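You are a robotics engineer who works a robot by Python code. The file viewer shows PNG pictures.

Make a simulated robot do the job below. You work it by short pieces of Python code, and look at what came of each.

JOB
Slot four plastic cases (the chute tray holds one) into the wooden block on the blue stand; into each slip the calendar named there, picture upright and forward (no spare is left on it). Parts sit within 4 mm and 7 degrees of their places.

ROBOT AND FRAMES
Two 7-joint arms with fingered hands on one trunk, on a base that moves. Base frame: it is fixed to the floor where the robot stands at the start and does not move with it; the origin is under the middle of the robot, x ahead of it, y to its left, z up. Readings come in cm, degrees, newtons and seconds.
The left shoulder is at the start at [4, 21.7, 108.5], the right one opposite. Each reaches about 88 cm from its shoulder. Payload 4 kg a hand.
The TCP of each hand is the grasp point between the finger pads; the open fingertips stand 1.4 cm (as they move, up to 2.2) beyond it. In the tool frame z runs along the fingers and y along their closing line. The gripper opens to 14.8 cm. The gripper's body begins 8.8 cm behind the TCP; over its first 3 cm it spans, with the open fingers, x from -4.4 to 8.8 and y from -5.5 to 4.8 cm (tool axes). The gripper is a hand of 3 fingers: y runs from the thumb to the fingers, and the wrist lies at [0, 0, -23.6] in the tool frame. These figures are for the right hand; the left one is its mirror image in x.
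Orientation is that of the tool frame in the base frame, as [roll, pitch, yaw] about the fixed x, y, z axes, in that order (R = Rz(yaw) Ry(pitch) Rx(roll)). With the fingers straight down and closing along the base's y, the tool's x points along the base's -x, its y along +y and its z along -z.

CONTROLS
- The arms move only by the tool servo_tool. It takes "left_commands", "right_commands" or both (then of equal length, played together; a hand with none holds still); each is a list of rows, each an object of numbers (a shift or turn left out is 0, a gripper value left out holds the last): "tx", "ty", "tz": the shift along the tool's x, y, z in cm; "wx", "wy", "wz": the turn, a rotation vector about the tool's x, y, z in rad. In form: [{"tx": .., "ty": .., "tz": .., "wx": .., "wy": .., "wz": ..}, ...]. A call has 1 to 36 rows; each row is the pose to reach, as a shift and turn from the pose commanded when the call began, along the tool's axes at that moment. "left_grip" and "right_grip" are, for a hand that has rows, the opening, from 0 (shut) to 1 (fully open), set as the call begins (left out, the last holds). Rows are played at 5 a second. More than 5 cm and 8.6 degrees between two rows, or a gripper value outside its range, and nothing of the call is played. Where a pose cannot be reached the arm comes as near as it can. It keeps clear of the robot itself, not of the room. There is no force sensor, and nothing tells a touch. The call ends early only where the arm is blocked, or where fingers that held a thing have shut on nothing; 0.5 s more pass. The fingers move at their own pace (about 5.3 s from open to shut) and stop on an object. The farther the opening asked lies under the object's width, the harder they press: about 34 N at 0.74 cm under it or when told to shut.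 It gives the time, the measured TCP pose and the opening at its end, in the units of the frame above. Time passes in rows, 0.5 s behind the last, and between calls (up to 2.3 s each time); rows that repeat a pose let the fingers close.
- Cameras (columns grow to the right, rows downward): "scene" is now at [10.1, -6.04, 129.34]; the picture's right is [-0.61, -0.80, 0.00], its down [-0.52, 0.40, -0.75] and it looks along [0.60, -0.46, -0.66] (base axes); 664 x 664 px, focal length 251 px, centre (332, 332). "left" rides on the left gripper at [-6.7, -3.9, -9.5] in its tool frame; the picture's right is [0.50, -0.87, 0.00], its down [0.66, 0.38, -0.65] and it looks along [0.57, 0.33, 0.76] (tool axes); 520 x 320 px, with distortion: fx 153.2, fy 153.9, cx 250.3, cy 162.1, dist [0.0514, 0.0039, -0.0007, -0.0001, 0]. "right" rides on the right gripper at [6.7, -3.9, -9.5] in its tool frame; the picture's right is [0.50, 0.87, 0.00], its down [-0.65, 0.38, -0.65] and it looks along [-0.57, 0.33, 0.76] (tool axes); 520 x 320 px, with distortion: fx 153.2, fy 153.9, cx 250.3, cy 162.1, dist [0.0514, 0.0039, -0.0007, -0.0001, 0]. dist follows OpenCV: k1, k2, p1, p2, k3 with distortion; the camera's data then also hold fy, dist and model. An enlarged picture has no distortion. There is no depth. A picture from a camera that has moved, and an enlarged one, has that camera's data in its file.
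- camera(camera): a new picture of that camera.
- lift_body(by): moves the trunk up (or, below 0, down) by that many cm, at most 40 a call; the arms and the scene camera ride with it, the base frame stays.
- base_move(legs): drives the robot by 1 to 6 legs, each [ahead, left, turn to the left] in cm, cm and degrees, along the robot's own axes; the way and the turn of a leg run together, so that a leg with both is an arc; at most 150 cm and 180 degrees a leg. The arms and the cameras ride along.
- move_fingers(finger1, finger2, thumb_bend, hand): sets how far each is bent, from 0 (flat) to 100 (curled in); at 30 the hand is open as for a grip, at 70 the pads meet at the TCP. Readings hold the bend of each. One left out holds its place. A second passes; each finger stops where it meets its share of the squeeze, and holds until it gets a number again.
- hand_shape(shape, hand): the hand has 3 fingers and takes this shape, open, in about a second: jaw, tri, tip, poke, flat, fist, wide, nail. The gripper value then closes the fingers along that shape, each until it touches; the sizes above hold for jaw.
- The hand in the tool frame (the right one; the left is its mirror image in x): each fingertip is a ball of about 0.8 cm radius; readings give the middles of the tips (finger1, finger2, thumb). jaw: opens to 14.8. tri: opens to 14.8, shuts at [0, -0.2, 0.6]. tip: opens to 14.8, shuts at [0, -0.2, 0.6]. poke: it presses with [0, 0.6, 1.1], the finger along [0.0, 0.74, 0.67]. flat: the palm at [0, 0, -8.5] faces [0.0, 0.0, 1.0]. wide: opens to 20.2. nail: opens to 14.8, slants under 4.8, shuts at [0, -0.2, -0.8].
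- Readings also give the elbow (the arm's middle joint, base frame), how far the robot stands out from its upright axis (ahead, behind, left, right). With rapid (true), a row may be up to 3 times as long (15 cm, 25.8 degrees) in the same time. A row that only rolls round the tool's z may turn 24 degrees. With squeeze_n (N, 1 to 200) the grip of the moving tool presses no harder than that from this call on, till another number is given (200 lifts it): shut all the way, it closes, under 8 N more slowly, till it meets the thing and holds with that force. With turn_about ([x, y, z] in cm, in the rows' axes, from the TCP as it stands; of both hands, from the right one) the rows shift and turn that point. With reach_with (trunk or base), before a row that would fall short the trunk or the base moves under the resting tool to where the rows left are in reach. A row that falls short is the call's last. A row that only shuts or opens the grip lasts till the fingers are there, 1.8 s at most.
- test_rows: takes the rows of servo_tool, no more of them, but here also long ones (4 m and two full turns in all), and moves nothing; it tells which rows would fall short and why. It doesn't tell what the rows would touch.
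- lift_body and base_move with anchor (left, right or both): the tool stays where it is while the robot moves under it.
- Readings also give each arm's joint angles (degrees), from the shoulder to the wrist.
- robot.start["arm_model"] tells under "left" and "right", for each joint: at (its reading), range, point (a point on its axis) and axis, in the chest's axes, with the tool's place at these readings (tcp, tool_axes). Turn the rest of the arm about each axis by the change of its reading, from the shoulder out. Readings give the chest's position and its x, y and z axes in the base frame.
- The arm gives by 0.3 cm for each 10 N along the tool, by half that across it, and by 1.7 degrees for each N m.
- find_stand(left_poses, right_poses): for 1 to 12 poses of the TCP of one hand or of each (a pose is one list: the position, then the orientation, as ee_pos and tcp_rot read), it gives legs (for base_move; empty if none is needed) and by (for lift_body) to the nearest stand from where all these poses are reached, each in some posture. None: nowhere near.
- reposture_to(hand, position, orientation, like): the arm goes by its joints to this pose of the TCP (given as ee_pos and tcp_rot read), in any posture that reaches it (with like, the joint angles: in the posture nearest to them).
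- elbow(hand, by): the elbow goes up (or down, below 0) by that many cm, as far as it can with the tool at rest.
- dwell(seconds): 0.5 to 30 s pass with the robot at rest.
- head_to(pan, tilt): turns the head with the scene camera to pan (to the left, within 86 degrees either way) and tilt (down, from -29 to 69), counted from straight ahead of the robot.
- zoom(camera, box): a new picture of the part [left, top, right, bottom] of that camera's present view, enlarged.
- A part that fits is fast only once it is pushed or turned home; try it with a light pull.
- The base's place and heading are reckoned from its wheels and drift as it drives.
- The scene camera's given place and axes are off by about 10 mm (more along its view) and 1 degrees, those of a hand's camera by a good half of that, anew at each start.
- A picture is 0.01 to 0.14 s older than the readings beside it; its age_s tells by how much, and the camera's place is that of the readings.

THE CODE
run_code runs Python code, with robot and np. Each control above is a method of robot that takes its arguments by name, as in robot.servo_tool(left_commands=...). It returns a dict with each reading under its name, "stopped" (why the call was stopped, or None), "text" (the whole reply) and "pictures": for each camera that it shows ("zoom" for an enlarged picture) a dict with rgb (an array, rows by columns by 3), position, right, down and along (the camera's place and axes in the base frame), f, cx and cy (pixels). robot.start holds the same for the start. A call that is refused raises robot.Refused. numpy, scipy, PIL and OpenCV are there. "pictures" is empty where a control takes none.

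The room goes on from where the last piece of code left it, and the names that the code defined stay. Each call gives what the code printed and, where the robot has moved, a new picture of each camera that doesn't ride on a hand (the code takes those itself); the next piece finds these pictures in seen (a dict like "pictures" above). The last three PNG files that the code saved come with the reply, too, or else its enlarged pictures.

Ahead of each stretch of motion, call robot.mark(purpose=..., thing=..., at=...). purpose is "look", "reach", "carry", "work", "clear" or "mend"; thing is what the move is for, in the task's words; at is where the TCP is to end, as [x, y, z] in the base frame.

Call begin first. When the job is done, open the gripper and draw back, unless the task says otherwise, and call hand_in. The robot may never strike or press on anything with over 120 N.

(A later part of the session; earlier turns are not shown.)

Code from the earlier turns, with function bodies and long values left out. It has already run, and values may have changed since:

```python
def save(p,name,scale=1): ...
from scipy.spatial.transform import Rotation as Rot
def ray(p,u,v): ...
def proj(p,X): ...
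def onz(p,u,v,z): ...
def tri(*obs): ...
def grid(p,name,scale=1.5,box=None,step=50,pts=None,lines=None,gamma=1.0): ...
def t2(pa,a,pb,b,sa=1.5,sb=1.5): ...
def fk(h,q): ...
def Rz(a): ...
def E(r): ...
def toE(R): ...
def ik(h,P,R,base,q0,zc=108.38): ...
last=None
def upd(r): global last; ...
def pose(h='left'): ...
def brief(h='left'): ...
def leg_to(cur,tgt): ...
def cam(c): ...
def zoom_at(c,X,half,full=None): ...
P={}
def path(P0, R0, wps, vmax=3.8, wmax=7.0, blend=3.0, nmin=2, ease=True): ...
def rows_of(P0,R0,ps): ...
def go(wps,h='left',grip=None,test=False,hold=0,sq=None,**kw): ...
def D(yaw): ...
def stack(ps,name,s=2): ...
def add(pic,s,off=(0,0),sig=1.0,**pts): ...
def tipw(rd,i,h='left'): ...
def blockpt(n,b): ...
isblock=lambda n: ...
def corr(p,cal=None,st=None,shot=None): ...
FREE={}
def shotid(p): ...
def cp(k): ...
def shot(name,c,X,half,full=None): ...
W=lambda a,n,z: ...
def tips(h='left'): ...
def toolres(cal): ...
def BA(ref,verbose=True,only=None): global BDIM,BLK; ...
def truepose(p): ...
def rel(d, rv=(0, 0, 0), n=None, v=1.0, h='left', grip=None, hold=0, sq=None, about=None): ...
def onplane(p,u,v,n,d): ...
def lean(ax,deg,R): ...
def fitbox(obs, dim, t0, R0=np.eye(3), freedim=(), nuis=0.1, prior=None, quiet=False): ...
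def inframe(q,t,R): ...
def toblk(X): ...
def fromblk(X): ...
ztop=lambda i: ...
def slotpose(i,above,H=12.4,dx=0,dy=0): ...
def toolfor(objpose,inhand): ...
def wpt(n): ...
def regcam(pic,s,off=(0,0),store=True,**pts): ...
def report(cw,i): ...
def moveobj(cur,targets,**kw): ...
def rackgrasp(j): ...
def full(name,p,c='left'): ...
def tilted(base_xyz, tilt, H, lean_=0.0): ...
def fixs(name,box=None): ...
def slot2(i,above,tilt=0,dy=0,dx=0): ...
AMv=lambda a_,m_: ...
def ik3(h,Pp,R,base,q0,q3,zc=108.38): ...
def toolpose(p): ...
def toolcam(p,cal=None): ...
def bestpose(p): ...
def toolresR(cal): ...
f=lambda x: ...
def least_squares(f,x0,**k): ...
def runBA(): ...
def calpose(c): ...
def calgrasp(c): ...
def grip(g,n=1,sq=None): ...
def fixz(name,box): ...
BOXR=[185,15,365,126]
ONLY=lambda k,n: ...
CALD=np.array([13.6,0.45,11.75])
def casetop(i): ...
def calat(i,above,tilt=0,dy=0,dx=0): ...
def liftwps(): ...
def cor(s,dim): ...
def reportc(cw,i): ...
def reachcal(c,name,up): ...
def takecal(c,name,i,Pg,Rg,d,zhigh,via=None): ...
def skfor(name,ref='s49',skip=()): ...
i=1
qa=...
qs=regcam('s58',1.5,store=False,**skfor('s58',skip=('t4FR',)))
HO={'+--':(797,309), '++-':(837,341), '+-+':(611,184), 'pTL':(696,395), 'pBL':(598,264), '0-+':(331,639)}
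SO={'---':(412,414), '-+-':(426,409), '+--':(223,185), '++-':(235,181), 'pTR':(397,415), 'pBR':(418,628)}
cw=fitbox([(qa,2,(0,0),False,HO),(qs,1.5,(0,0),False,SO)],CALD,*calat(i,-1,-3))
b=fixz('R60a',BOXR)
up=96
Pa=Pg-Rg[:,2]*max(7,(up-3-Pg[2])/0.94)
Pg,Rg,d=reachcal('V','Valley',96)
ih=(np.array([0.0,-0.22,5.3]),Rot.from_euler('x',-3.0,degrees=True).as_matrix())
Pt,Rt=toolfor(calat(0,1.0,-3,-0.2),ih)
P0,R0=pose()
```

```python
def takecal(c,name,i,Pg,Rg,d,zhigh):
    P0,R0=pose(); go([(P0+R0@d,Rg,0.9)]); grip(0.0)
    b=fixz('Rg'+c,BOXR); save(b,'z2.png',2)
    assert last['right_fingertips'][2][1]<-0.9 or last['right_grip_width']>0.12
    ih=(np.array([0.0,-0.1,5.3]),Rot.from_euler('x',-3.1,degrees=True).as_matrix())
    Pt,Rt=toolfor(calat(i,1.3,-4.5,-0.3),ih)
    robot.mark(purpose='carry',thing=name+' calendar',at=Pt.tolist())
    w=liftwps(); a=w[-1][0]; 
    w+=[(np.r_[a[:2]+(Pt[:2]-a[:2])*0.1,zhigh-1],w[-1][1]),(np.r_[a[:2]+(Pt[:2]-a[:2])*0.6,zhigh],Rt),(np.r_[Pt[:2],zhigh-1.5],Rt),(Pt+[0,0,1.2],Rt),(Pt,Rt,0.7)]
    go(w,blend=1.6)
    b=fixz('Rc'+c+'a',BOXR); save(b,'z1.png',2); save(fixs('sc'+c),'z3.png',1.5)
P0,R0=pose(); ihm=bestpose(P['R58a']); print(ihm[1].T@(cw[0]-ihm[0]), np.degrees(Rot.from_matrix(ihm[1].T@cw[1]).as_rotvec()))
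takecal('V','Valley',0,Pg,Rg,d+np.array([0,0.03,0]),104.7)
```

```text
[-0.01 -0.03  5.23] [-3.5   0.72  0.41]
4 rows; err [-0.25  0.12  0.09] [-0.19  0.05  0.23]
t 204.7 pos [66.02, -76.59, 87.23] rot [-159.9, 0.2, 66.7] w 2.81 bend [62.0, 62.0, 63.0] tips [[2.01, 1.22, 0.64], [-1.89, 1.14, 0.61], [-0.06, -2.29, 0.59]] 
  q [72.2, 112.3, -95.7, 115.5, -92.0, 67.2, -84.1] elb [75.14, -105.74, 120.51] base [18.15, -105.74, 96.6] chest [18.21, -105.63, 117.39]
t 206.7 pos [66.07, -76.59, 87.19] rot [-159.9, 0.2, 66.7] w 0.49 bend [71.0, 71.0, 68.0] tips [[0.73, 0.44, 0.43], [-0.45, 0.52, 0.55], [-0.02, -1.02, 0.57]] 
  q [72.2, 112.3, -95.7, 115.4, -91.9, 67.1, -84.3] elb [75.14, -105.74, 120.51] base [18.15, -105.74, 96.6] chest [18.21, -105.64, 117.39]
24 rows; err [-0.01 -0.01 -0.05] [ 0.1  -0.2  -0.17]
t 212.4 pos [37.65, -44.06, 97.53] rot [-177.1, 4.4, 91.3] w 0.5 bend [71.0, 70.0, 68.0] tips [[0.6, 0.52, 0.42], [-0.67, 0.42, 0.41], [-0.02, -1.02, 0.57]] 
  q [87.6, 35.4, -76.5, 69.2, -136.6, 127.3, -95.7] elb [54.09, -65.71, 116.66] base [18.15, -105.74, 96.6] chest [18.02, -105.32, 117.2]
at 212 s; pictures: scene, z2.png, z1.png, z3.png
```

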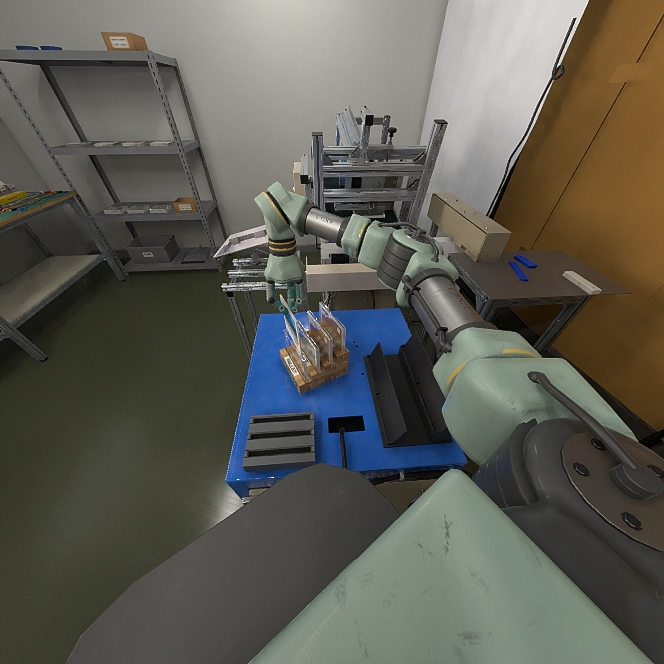

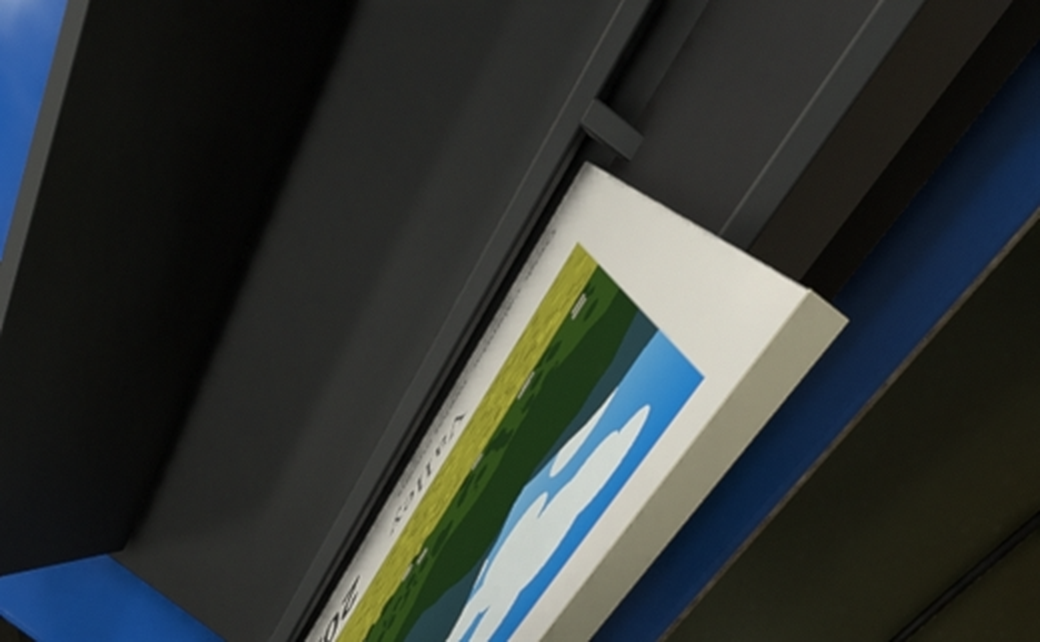

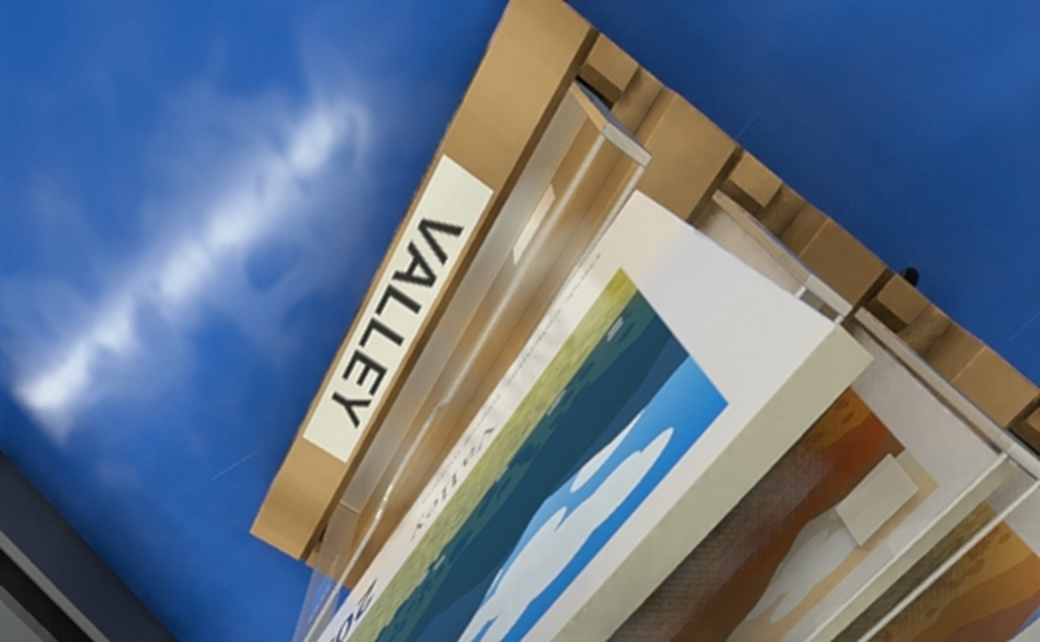

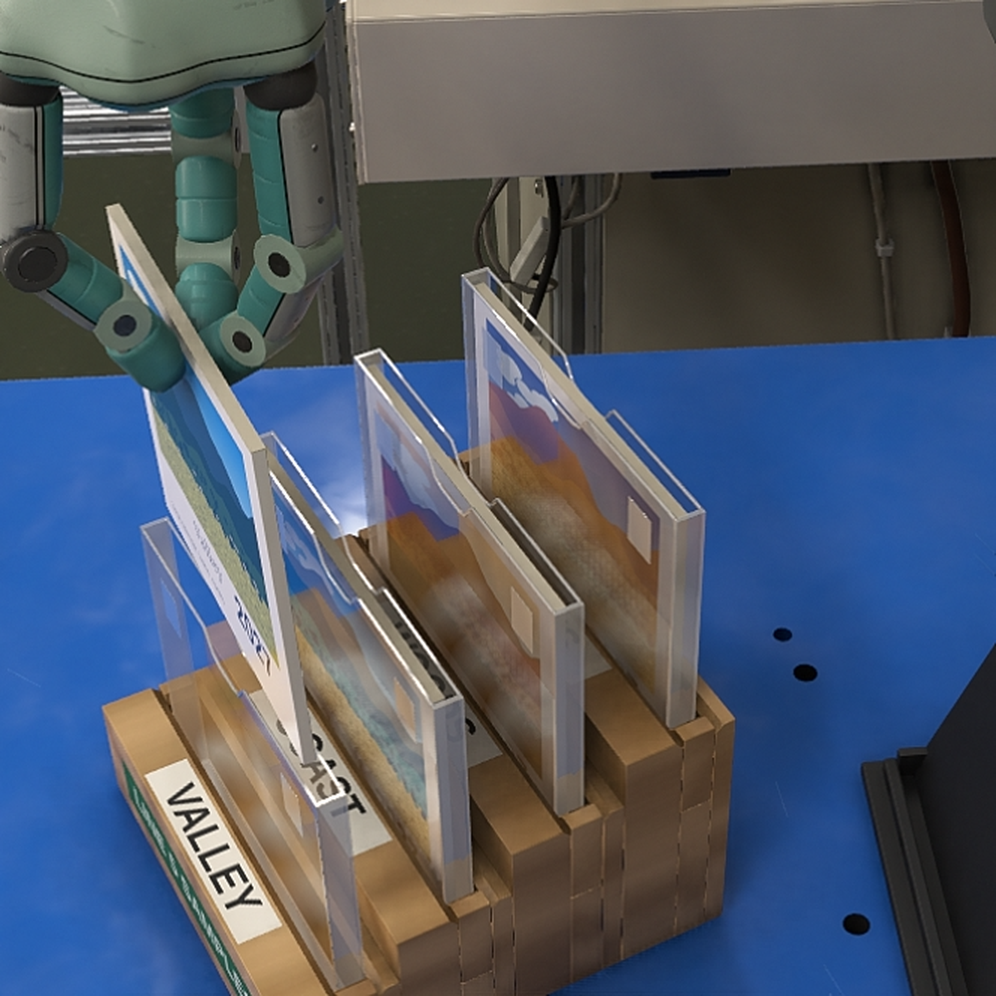

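```python
i=0
qa=regcam('RcVa',2,store=False,l1FL=(444,153), l1BL=(495,193), l1FR=(301,436), l1BR=(346,463), t1FR=(249,532), k1FL=(607,121), k1BL=(653,158), k2BL=(855,309))
qs=regcam('scV',1.5,store=False,**skfor('scV',skip=('t4FR',)))
HO={'+--':(835,324), '++-':(875,358), '+-+':(636,189), 'pTL':(728,405), 'pBL':(622,266), '0-+':(331,639)}
SO={'---':(250,453), '-+-':(266,448), '--+':(299,763), '-++':(312,757), '+-+':(167,509), '+--':(105,208), '++-':(118,204), 'pTR':(240,451), 'pBR':(277,664)}
cw=fitbox([(qa,2,(0,0),False,HO),(qs,1.5,(0,0),False,SO)],CALD,*calat(i,1.3,-4.5))
reportc(cw,i)
def edges(cw):
    import itertools
    C={s:cw[0]+cw[1]@cor(''.join(s),cw[2]) for s in itertools.product('+-',repeat=3)}
    return [(C[a],C[b]) for a in C for b in C if a<b and sum(x!=y for x,y in zip(a,b))==1]
grid(qa,'z1.png',2,pts=[FREE[k] for k in FREE if k[0]=='k'],lines=edges(cw))
grid(qs,'z3.png',2.5,box=[0,100,330,600],pts=[FREE[k] for k in FREE if k[0]=='k'],lines=edges(cw))
```

```text
RcVa shift [ 0.06  0.01 -0.14 -0.02  0.04  0.04] rms 0.62
{'k1FL': (0.5, -1.0), 'k2BL': (0.5, -1.5), 'k3FL': (0.0, -1.0), 'k1FR': (0.5, -1.0), 'k1BR': (0.5, -1.0), 'k3BR': (1.5, -1.5), 'hole1': (0.5, -0.5), 'hole2': (0.5, -0.5), 'hole3': (0.5, -1.0), 't1FL': (0.5, -1.0), 't4BR': (0.5, -1.0)}
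scV shift [ 0.04 -0.24 -0.09  0.   -0.09  0.01] rms 0.30
t [ 37.29 -44.4   92.35] rv [ 1.36 -1.23 -4.  ] dim [13.6   0.45 11.75] sd [0.01 0.01 0.01 0.07 0.08 0.06] nuis [] rms 1.56 [((0, '0-+'), 5.3), ((1, '--+'), 2.2), ((1, '-++'), 3.0), ((1, '+-+'), -3.2), ((1, 'pBR'), 3.0)]
+0+ [0.6  6.68 0.96]
-0+ [-0.39 -6.86  1.7 ]
+0- [ 0.4   7.34 12.69]
-0- [-0.6  -6.21 13.43]
at 212 s; pictures: z1.png, z3.png
```

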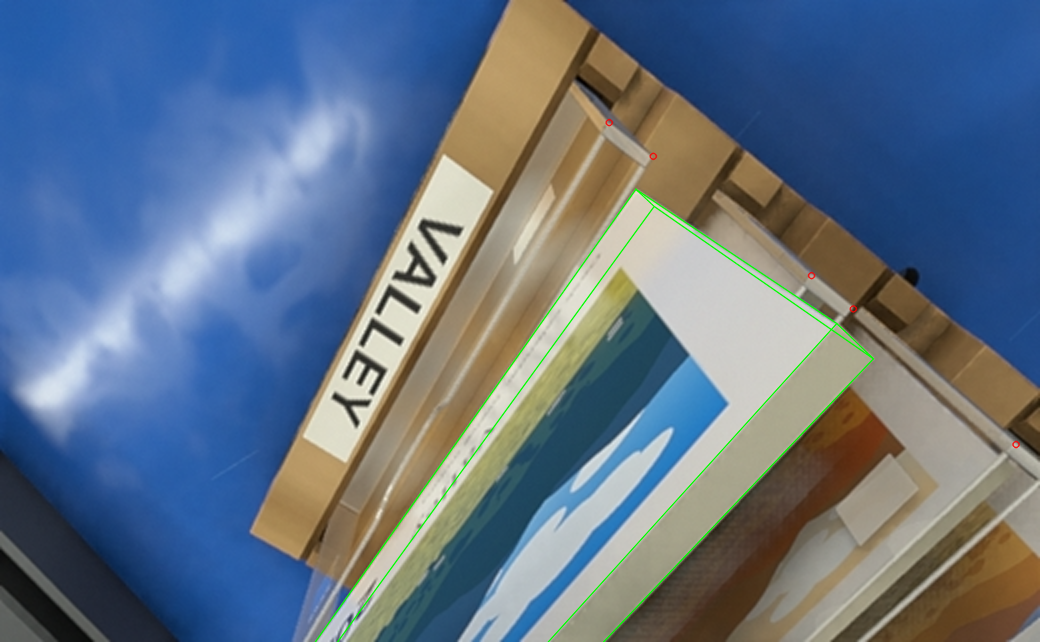

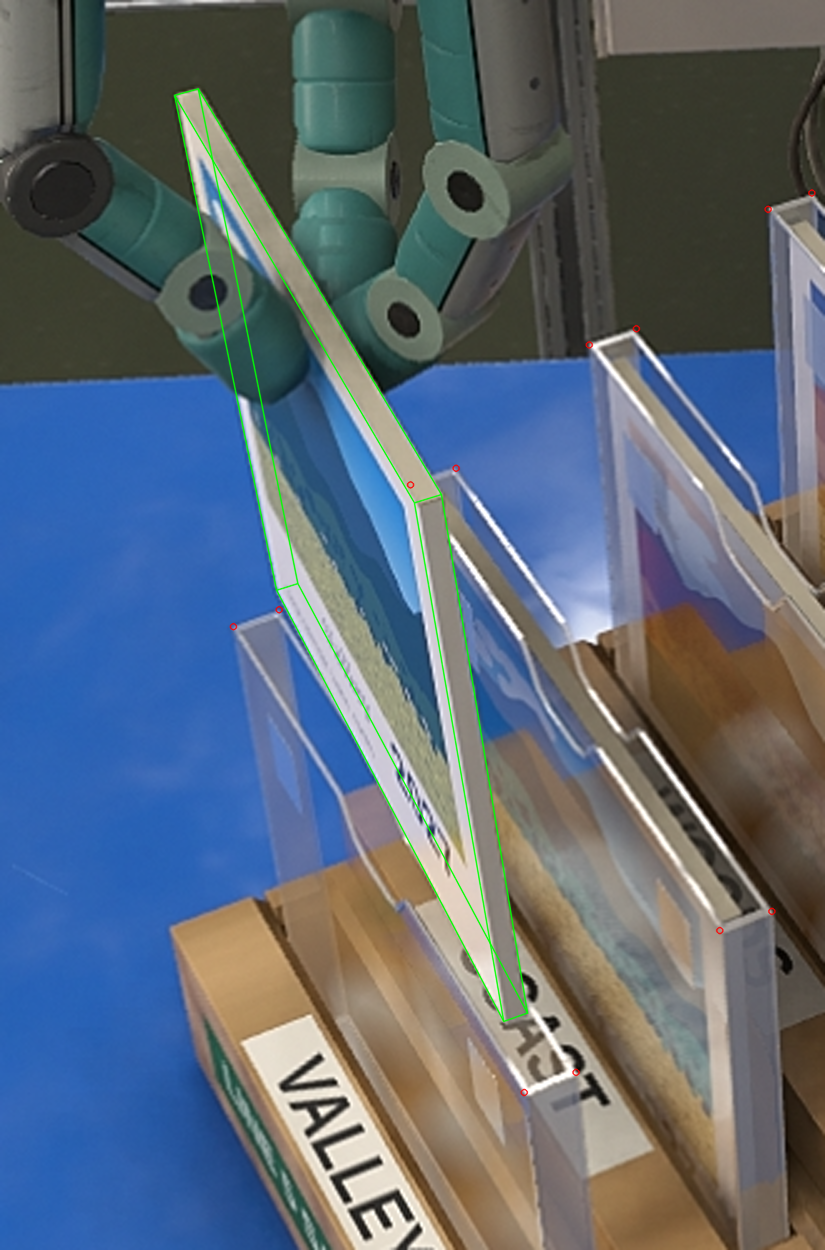

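```python
b=fixz('R61a',BOXR); save(b,'z1.png',2); s=fixs('s61'); grid(s,'z3.png',2.5,box=[0,100,330,600]); brief()
b2=fixz('R61b',[190,90,300,158]); save(b2,'z2.png',2); print(b['age_s'],s['age_s'],b2['age_s'],P['RcVa']['age_s'],P['scV']['age_s'])
```

```text
t 212.4 pos [37.65, -44.06, 97.53] rot [-177.1, 4.4, 91.3] w 0.5 bend [71.0, 70.0, 68.0] tips [[0.6, 0.52, 0.42], [-0.67, 0.42, 0.41], [-0.02, -1.02, 0.57]] 
  q [87.6, 35.4, -76.5, 69.2, -136.6, 127.3, -95.7] elb [54.09, -65.71, 116.66] base [18.15, -105.74, 96.6] chest [18.02, -105.32, 117.2]
0.074 0.065 0.074 0.074 0.065
at 212 s; pictures: z1.png, z3.png, z2.png
```

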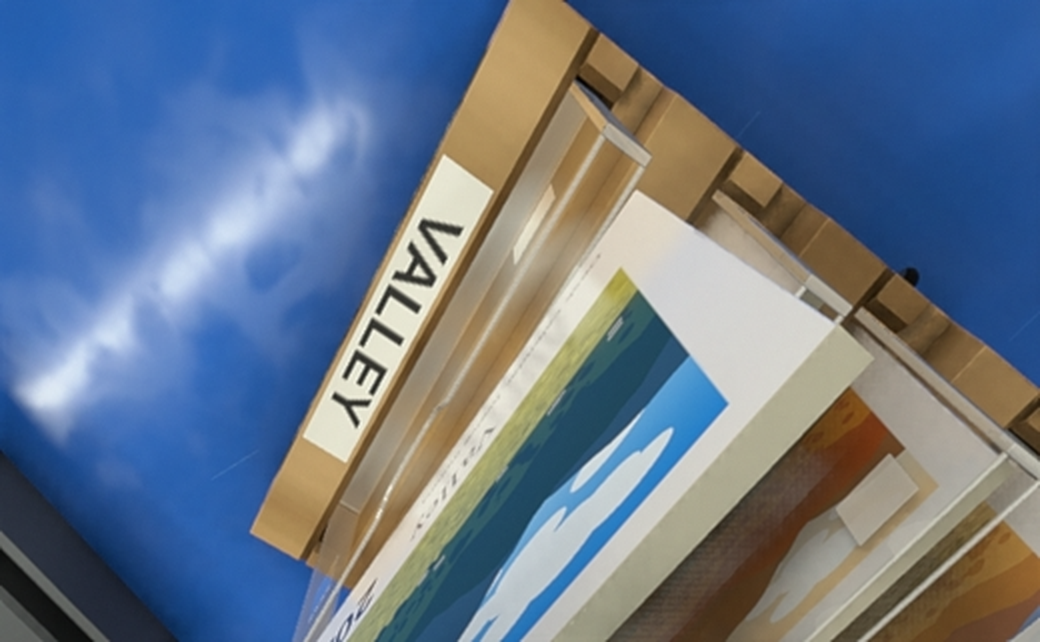

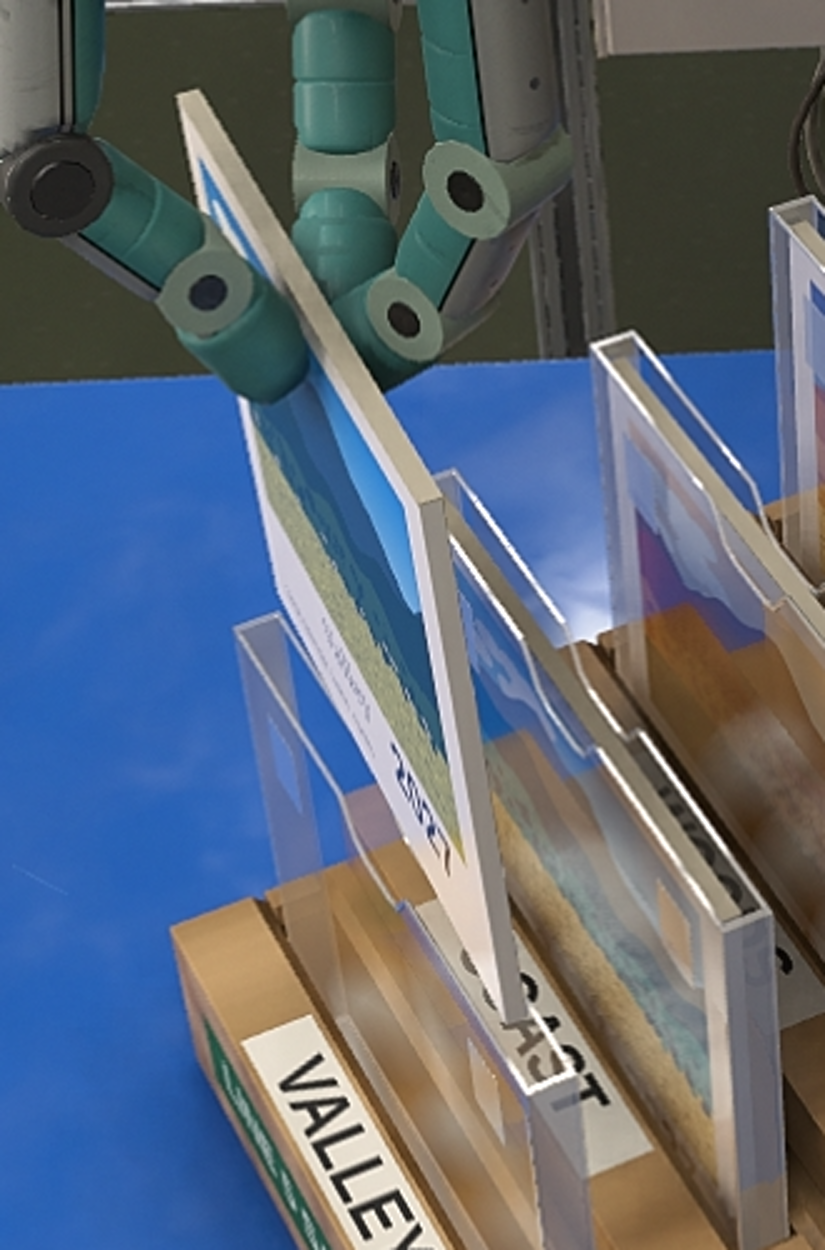

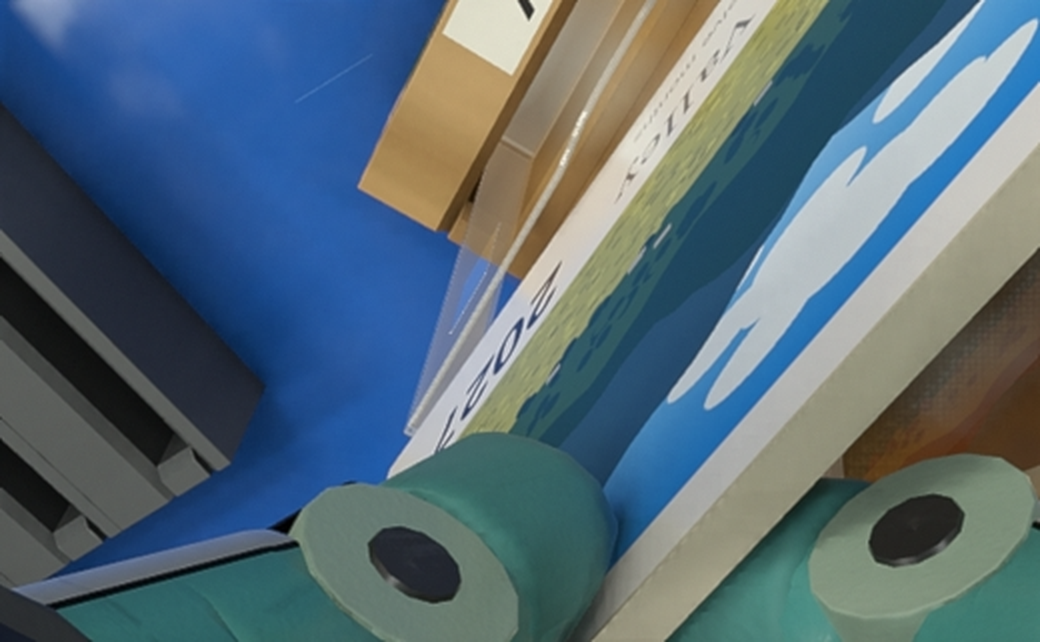

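```python
HO['0-+']=(317,639); SO.update({'+-+':(166,503),'--+':(303,763),'-++':(315,758),'pBR':(279,668)})
cw=fitbox([(qa,2,(0,0),False,HO),(qs,1.5,(0,0),False,SO)],CALD,*calat(i,1.3,-4.5))
reportc(cw,i)
tg=[calat(i,1.15,-4.2,-0.3)+(0.3,),calat(i,0.72,-4.2,-0.3)+(0.15,)]
moveobj(cw,tg,blend=0.05,test=True)
robot.mark(purpose='work',thing='Valley calendar into its case',at=[37.6,-44.3,86.3])
moveobj(cw,tg,blend=0.05)
b=fixz('R62a',BOXR); save(b,'z1.png',2); s=fixs('s62'); grid(s,'z3.png',2.5,box=[0,100,330,600])
```

```text
t [ 37.29 -44.39  92.34] rv [ 1.46 -1.24 -3.96] dim [13.6   0.45 11.75] sd [0.01 0.01 0.01 0.07 0.08 0.06] nuis [] rms 0.53 []
+0+ [0.6  6.7  0.96]
-0+ [-0.38 -6.85  1.68]
+0- [ 0.4   7.34 12.69]
-0- [-0.59 -6.21 13.41]
11 every row is in reach
right fingertips at the last pose, as now bent (base frame): [[38.2, -43.6, 96.5], [38.2, -44.8, 96.5], [36.6, -44.3, 96.5]]
11 rows; err [-0.   -0.02  0.08] [0.49 0.04 0.12]
t 215.0 pos [37.73, -44.06, 96.99] rot [-175.8, 5.0, 95.5] w 0.48 bend [71.0, 70.0, 68.0] tips [[0.53, 0.41, 0.43], [-0.57, 0.29, 0.53], [-0.02, -1.02, 0.57]] 
  q [87.2, 35.5, -77.1, 67.6, -134.8, 126.3, -100.4] elb [54.16, -65.82, 116.71] base [18.15, -105.74, 96.6] chest [18.02, -105.32, 117.2]
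at 215 s; pictures: scene, z1.png, z3.png
```

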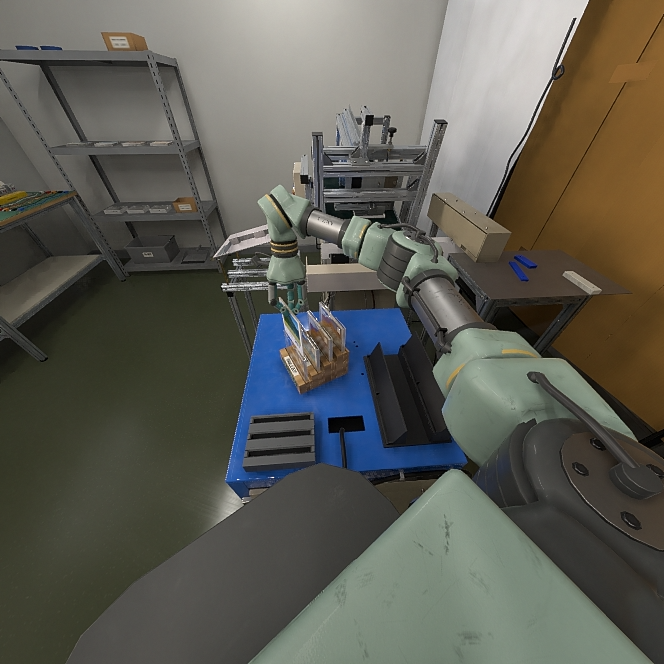

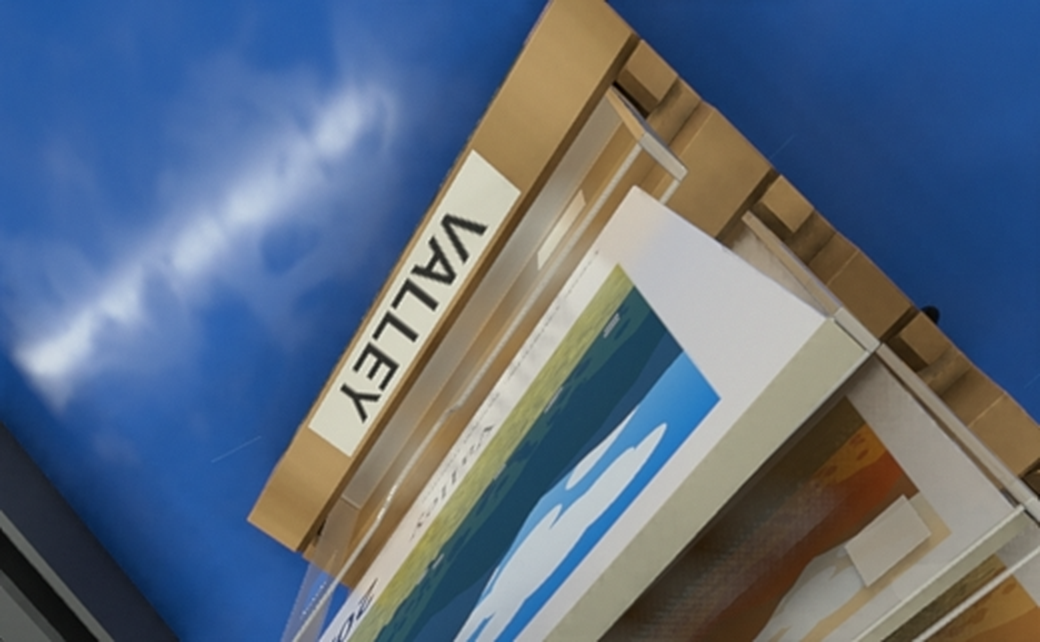

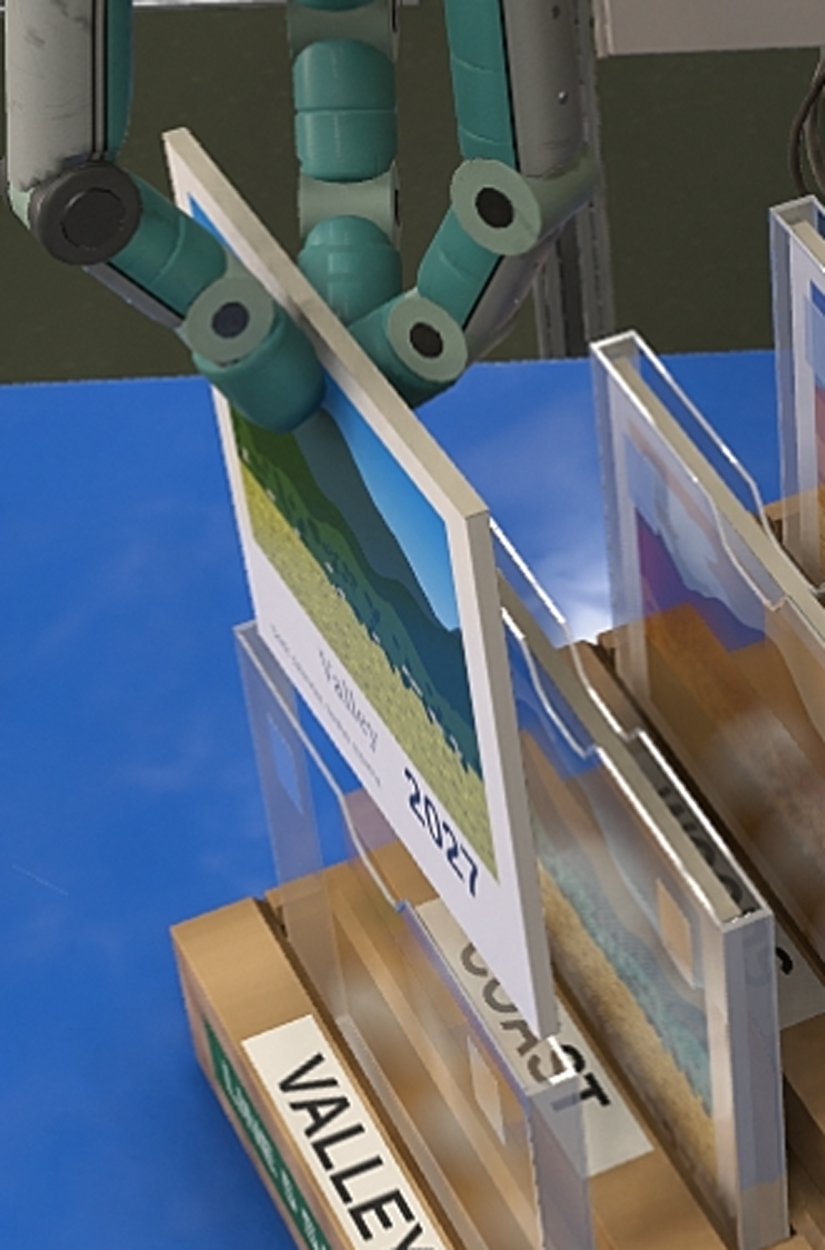

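```python
qa=regcam('R62a',2,store=False,l1FL=(473,149), l1BL=(522,194), l1FR=(307,427), l1BR=(350,457), t1FR=(246,520), k1FL=(645,131), k1BL=(689,171), k2BL=(882,344))
qs=regcam('s62',1.5,store=False,**skfor('s62',skip=('t4FR',)))
HO={'+--':(828,320), '++-':(868,353), '+-+':(634,184), 'pTL':(721,399), 'pBL':(618,262), '0-+':(322,639)}
SO={'---':(467,519), '-+-':(490,510), '--+':(538,1040), '-++':(558,1032), '+-+':(259,636), '+--':(162,135), '++-':(184,128), 'pTR':(446,522), 'pBR':(498,883), 'pBL':(252,538)}
cw=fitbox([(qa,2,(0,0),False,HO),(qs,2.5,(0,-250),False,SO)],CALD,*calat(i,0.7,-4.2))
reportc(cw,i)
for k in ('k1FL','k1BL','k1FR','k1BR'): print(k,toblk(FREE[k])-casetop(0))
```

```text
R62a shift [ 0.05 -0.05 -0.07 -0.02  0.05  0.02] rms 0.50
{'k1FL': (0.0, -1.0), 'k3FL': (0.0, -1.0), 'k1FR': (1.0, -0.5), 'k1BR': (0.5, -1.0), 'k3BR': (1.5, -1.5), 'hole1': (0.5, -0.5), 'hole2': (0.5, -0.5), 'hole3': (0.5, -1.0), 't1FL': (0.5, -1.0), 't4BR': (1.0, -1.0)}
s62 shift [ 0.03 -0.21 -0.1  -0.01 -0.09 -0.  ] rms 0.29
t [ 37.38 -44.52  91.69] rv [0.42 0.26 0.55] dim [13.6   0.45 11.75] sd [0.01 0.01 0.01 0.06 0.07 0.06] nuis [] rms 0.66 [((1, '+-+'), -1.8)]
+0+ [0.02 6.51 0.23]
-0+ [ 0.12 -7.06  1.12]
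+0- [ 0.06  7.28 11.95]
-0- [ 0.17 -6.29 12.84]
k1FL [-0.52  7.18 -0.05]
k1BL [ 0.49  7.2  -0.04]
k1FR [-0.5  -7.2   0.06]
k1BR [ 0.53 -7.18  0.02]
at 215 s; pictures: none, as the robot has not moved
```

```python
rel([0,0,-0.68],v=0.2)
b=fixz('R63a',BOXR); save(b,'z1.png',2); s=fixs('s63'); grid(s,'z3.png',2.5,box=[0,100,330,600])
```

```text
4 rows; err [-0.03 -0.13 -0.04] [0. 0. 0.]
t 216.1 pos [37.7, -44.19, 96.27] rot [-175.8, 5.0, 95.5] w 0.44 bend [71.0, 70.0, 68.0] tips [[0.53, 0.41, 0.43], [-0.59, 0.26, 0.6], [-0.02, -1.02, 0.57]] 
  q [86.4, 35.6, -76.8, 68.1, -134.8, 125.5, -99.8] elb [54.13, -65.78, 115.98] base [18.15, -105.74, 96.6] chest [18.03, -105.32, 117.2]
at 216 s; pictures: scene, z1.png, z3.png
```

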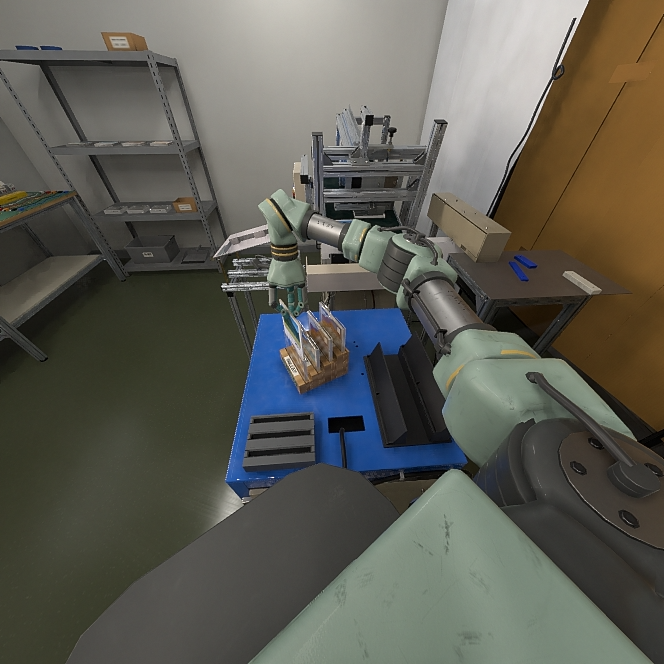

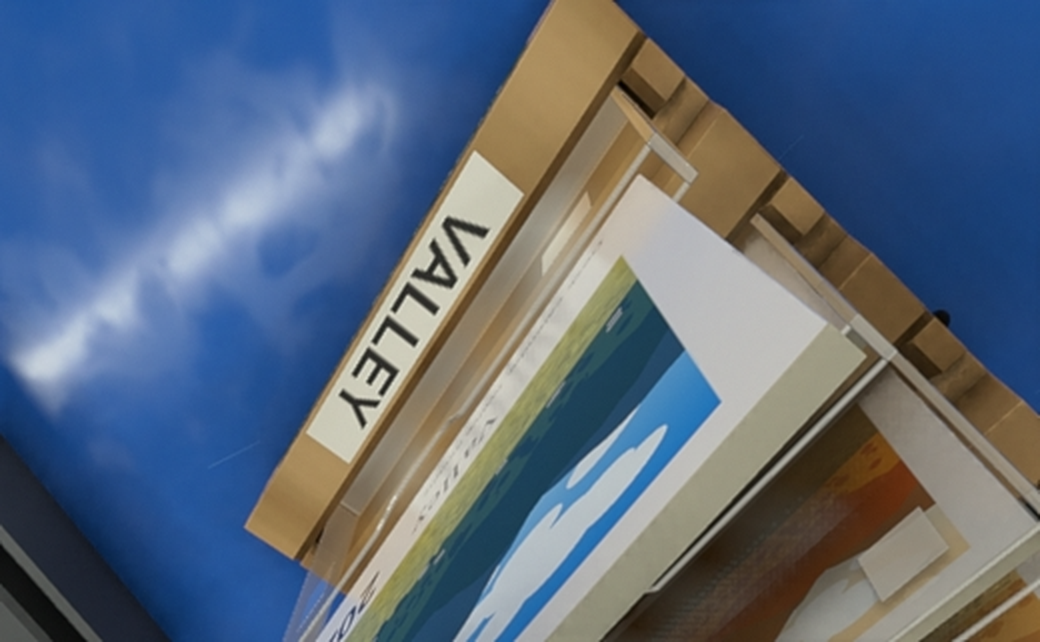

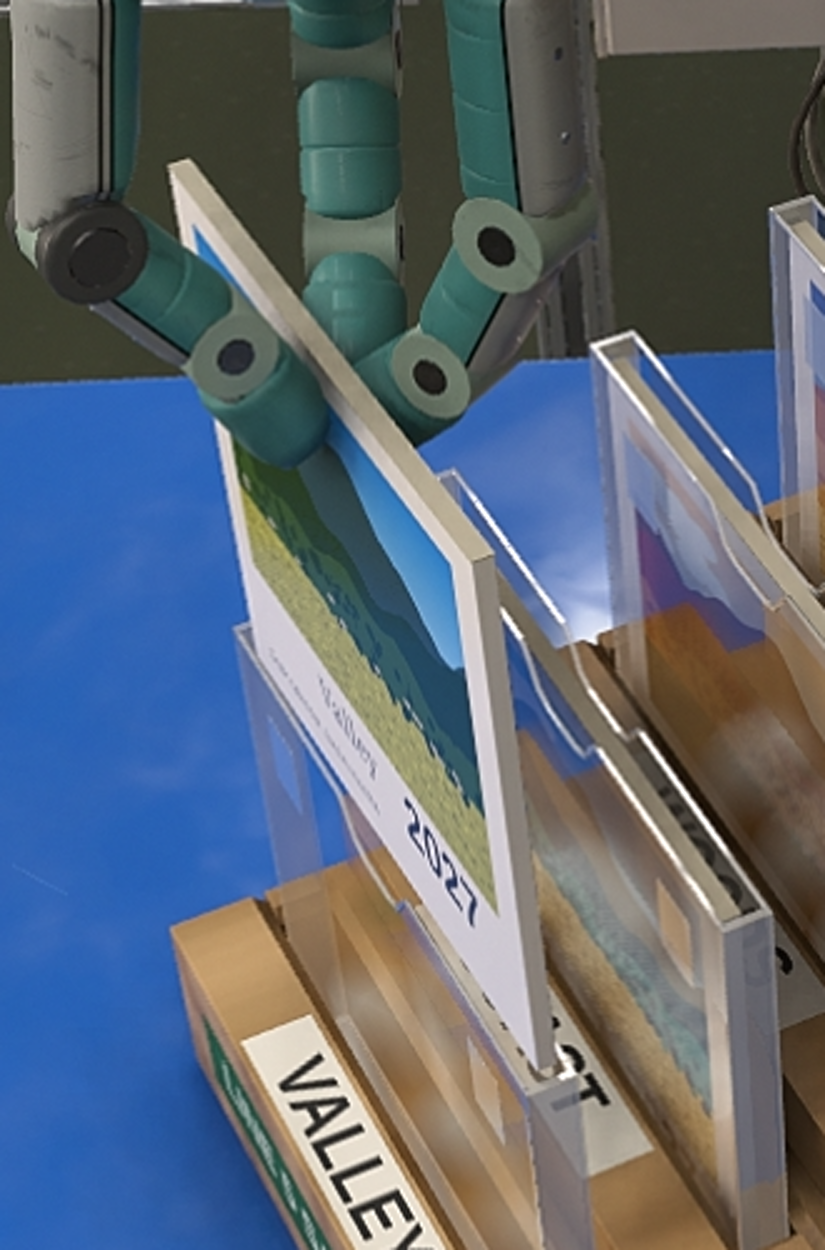

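```python
qa=regcam('R63a',2,store=False,l1FL=(475,150), l1BL=(525,195), l1FR=(305,433), l1BR=(350,464), t1FR=(243,527), k1FL=(655,133), k1BL=(700,174), k2BL=(897,351))
qs=regcam('s63',1.5,store=False,**skfor('s63',skip=('t4FR',)))
HO={'+--':(828,323), '++-':(868,356), '+-+':(639,174), 'pTL':(721,402), 'pBL':(622,255), '0-+':(320,639)}
SO={'---':(472,562), '-+-':(495,555), '--+':(534,1073), '-++':(555,1065), '+-+':(256,660), '+--':(167,166), '++-':(189,159), 'pTR':(451,563), 'pBR':(497,917), 'pBL':(252,565)}
cw=fitbox([(qa,2,(0,0),False,HO),(qs,2.5,(0,-250),False,SO)],CALD,*calat(i,0.0,-4.2))
reportc(cw,i)
save(shot('s63b','scene',FREE['k1FL'],14),'z2.png',1.5)
save(fixz('R63b',[265,28,335,71]),'z1.png',2)
```

```text
R63a shift [-0.14 -0.04  0.01  0.    0.04  0.07] rms 0.48
{'k2BL': (0.5, -1.5), 'k3FL': (0.0, -1.0), 'k1FR': (1.0, -0.5), 'k1BR': (0.5, -1.0), 'k3BR': (1.5, -1.5), 'hole1': (0.5, -0.5), 'hole2': (0.5, -1.0), 'hole3': (0.5, -1.0), 't1FL': (0.5, -1.0), 't4BR': (0.5, -1.0)}
s63 shift [ 0.03 -0.21 -0.08 -0.01 -0.08 -0.01] rms 0.33
t [ 37.32 -44.54  90.94] rv [1.2  0.59 0.49] dim [13.6   0.45 11.75] sd [0.01 0.01 0.01 0.06 0.07 0.06] nuis [] rms 0.84 [((0, '0-+'), 1.8), ((1, '+-+'), -2.0)]
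+0+ [-0.07  6.58 -0.43]
-0+ [ 0.03 -7.    0.27]
+0- [ 0.04  7.19 11.3 ]
-0- [ 0.13 -6.39 12.01]
at 216 s; pictures: z2.png, z1.png
```

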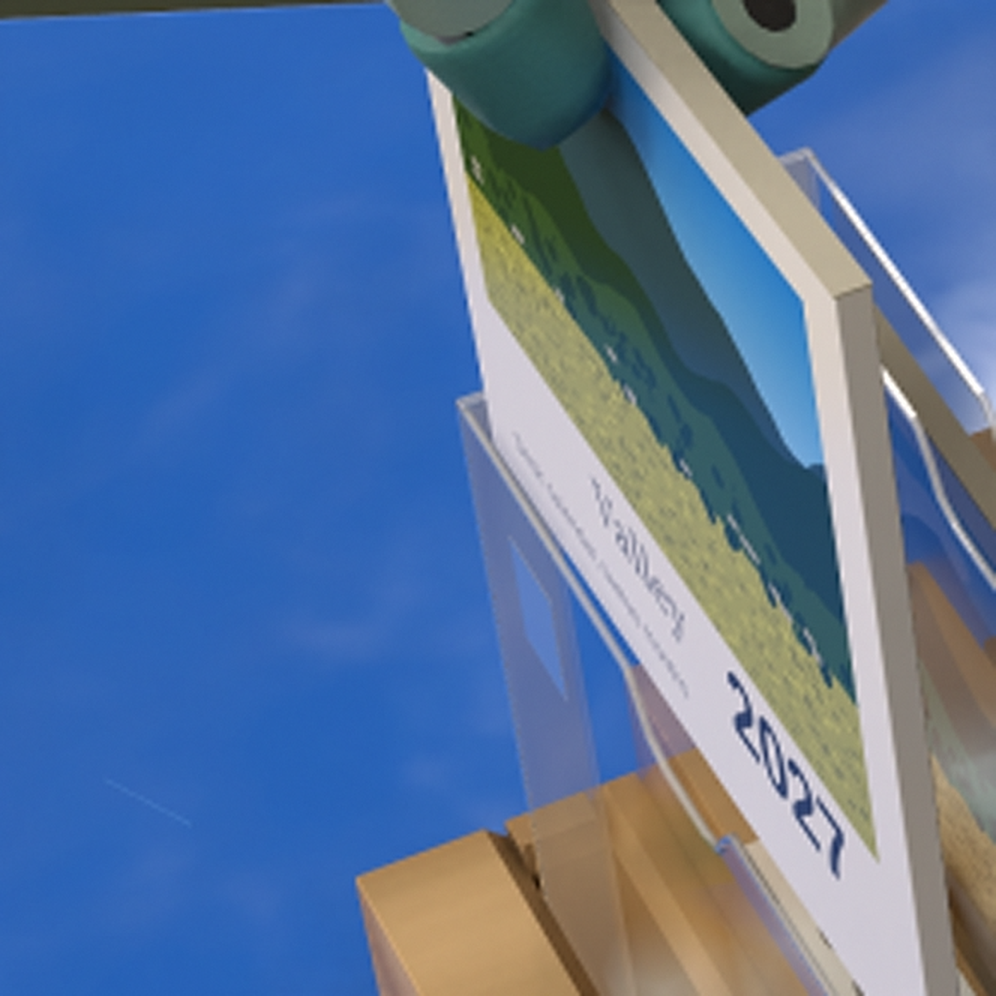

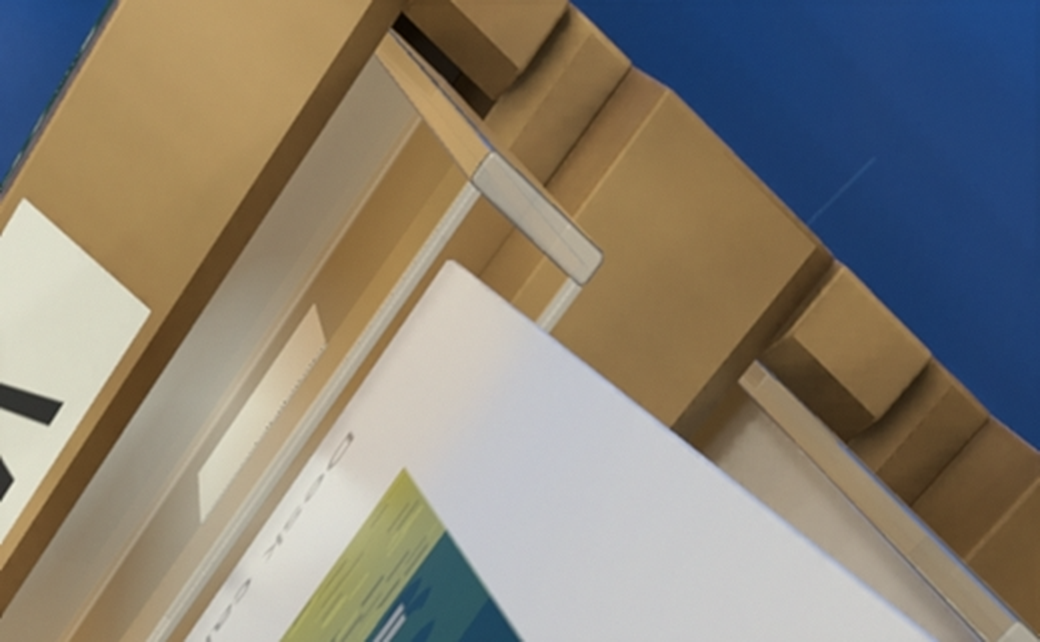

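```python
moveobj(cw,[calat(i,-0.08,-3,0.1)+(0.12,),calat(i,-1.0,-2.5,0.08)+(0.25,)],blend=0.05)
b=fixz('R64a',BOXR); save(b,'z1.png',2); s=fixs('s64'); grid(s,'z3.png',2.5,box=[0,100,330,600])
```

```text
7 rows; err [-0.01 -0.02  0.06] [-0.55 -0.06 -0.15]
t 217.8 pos [37.6, -44.02, 95.42] rot [-176.4, 5.1, 94.8] w 0.47 bend [71.0, 70.0, 68.0] tips [[0.53, 0.41, 0.43], [-0.62, 0.4, 0.62], [-0.02, -1.02, 0.57]] 
  q [85.6, 35.1, -77.1, 67.9, -135.2, 124.6, -98.6] elb [53.61, -65.72, 115.77] base [18.15, -105.74, 96.6] chest [18.02, -105.31, 117.2]
at 218 s; pictures: scene, z1.png, z3.png
```

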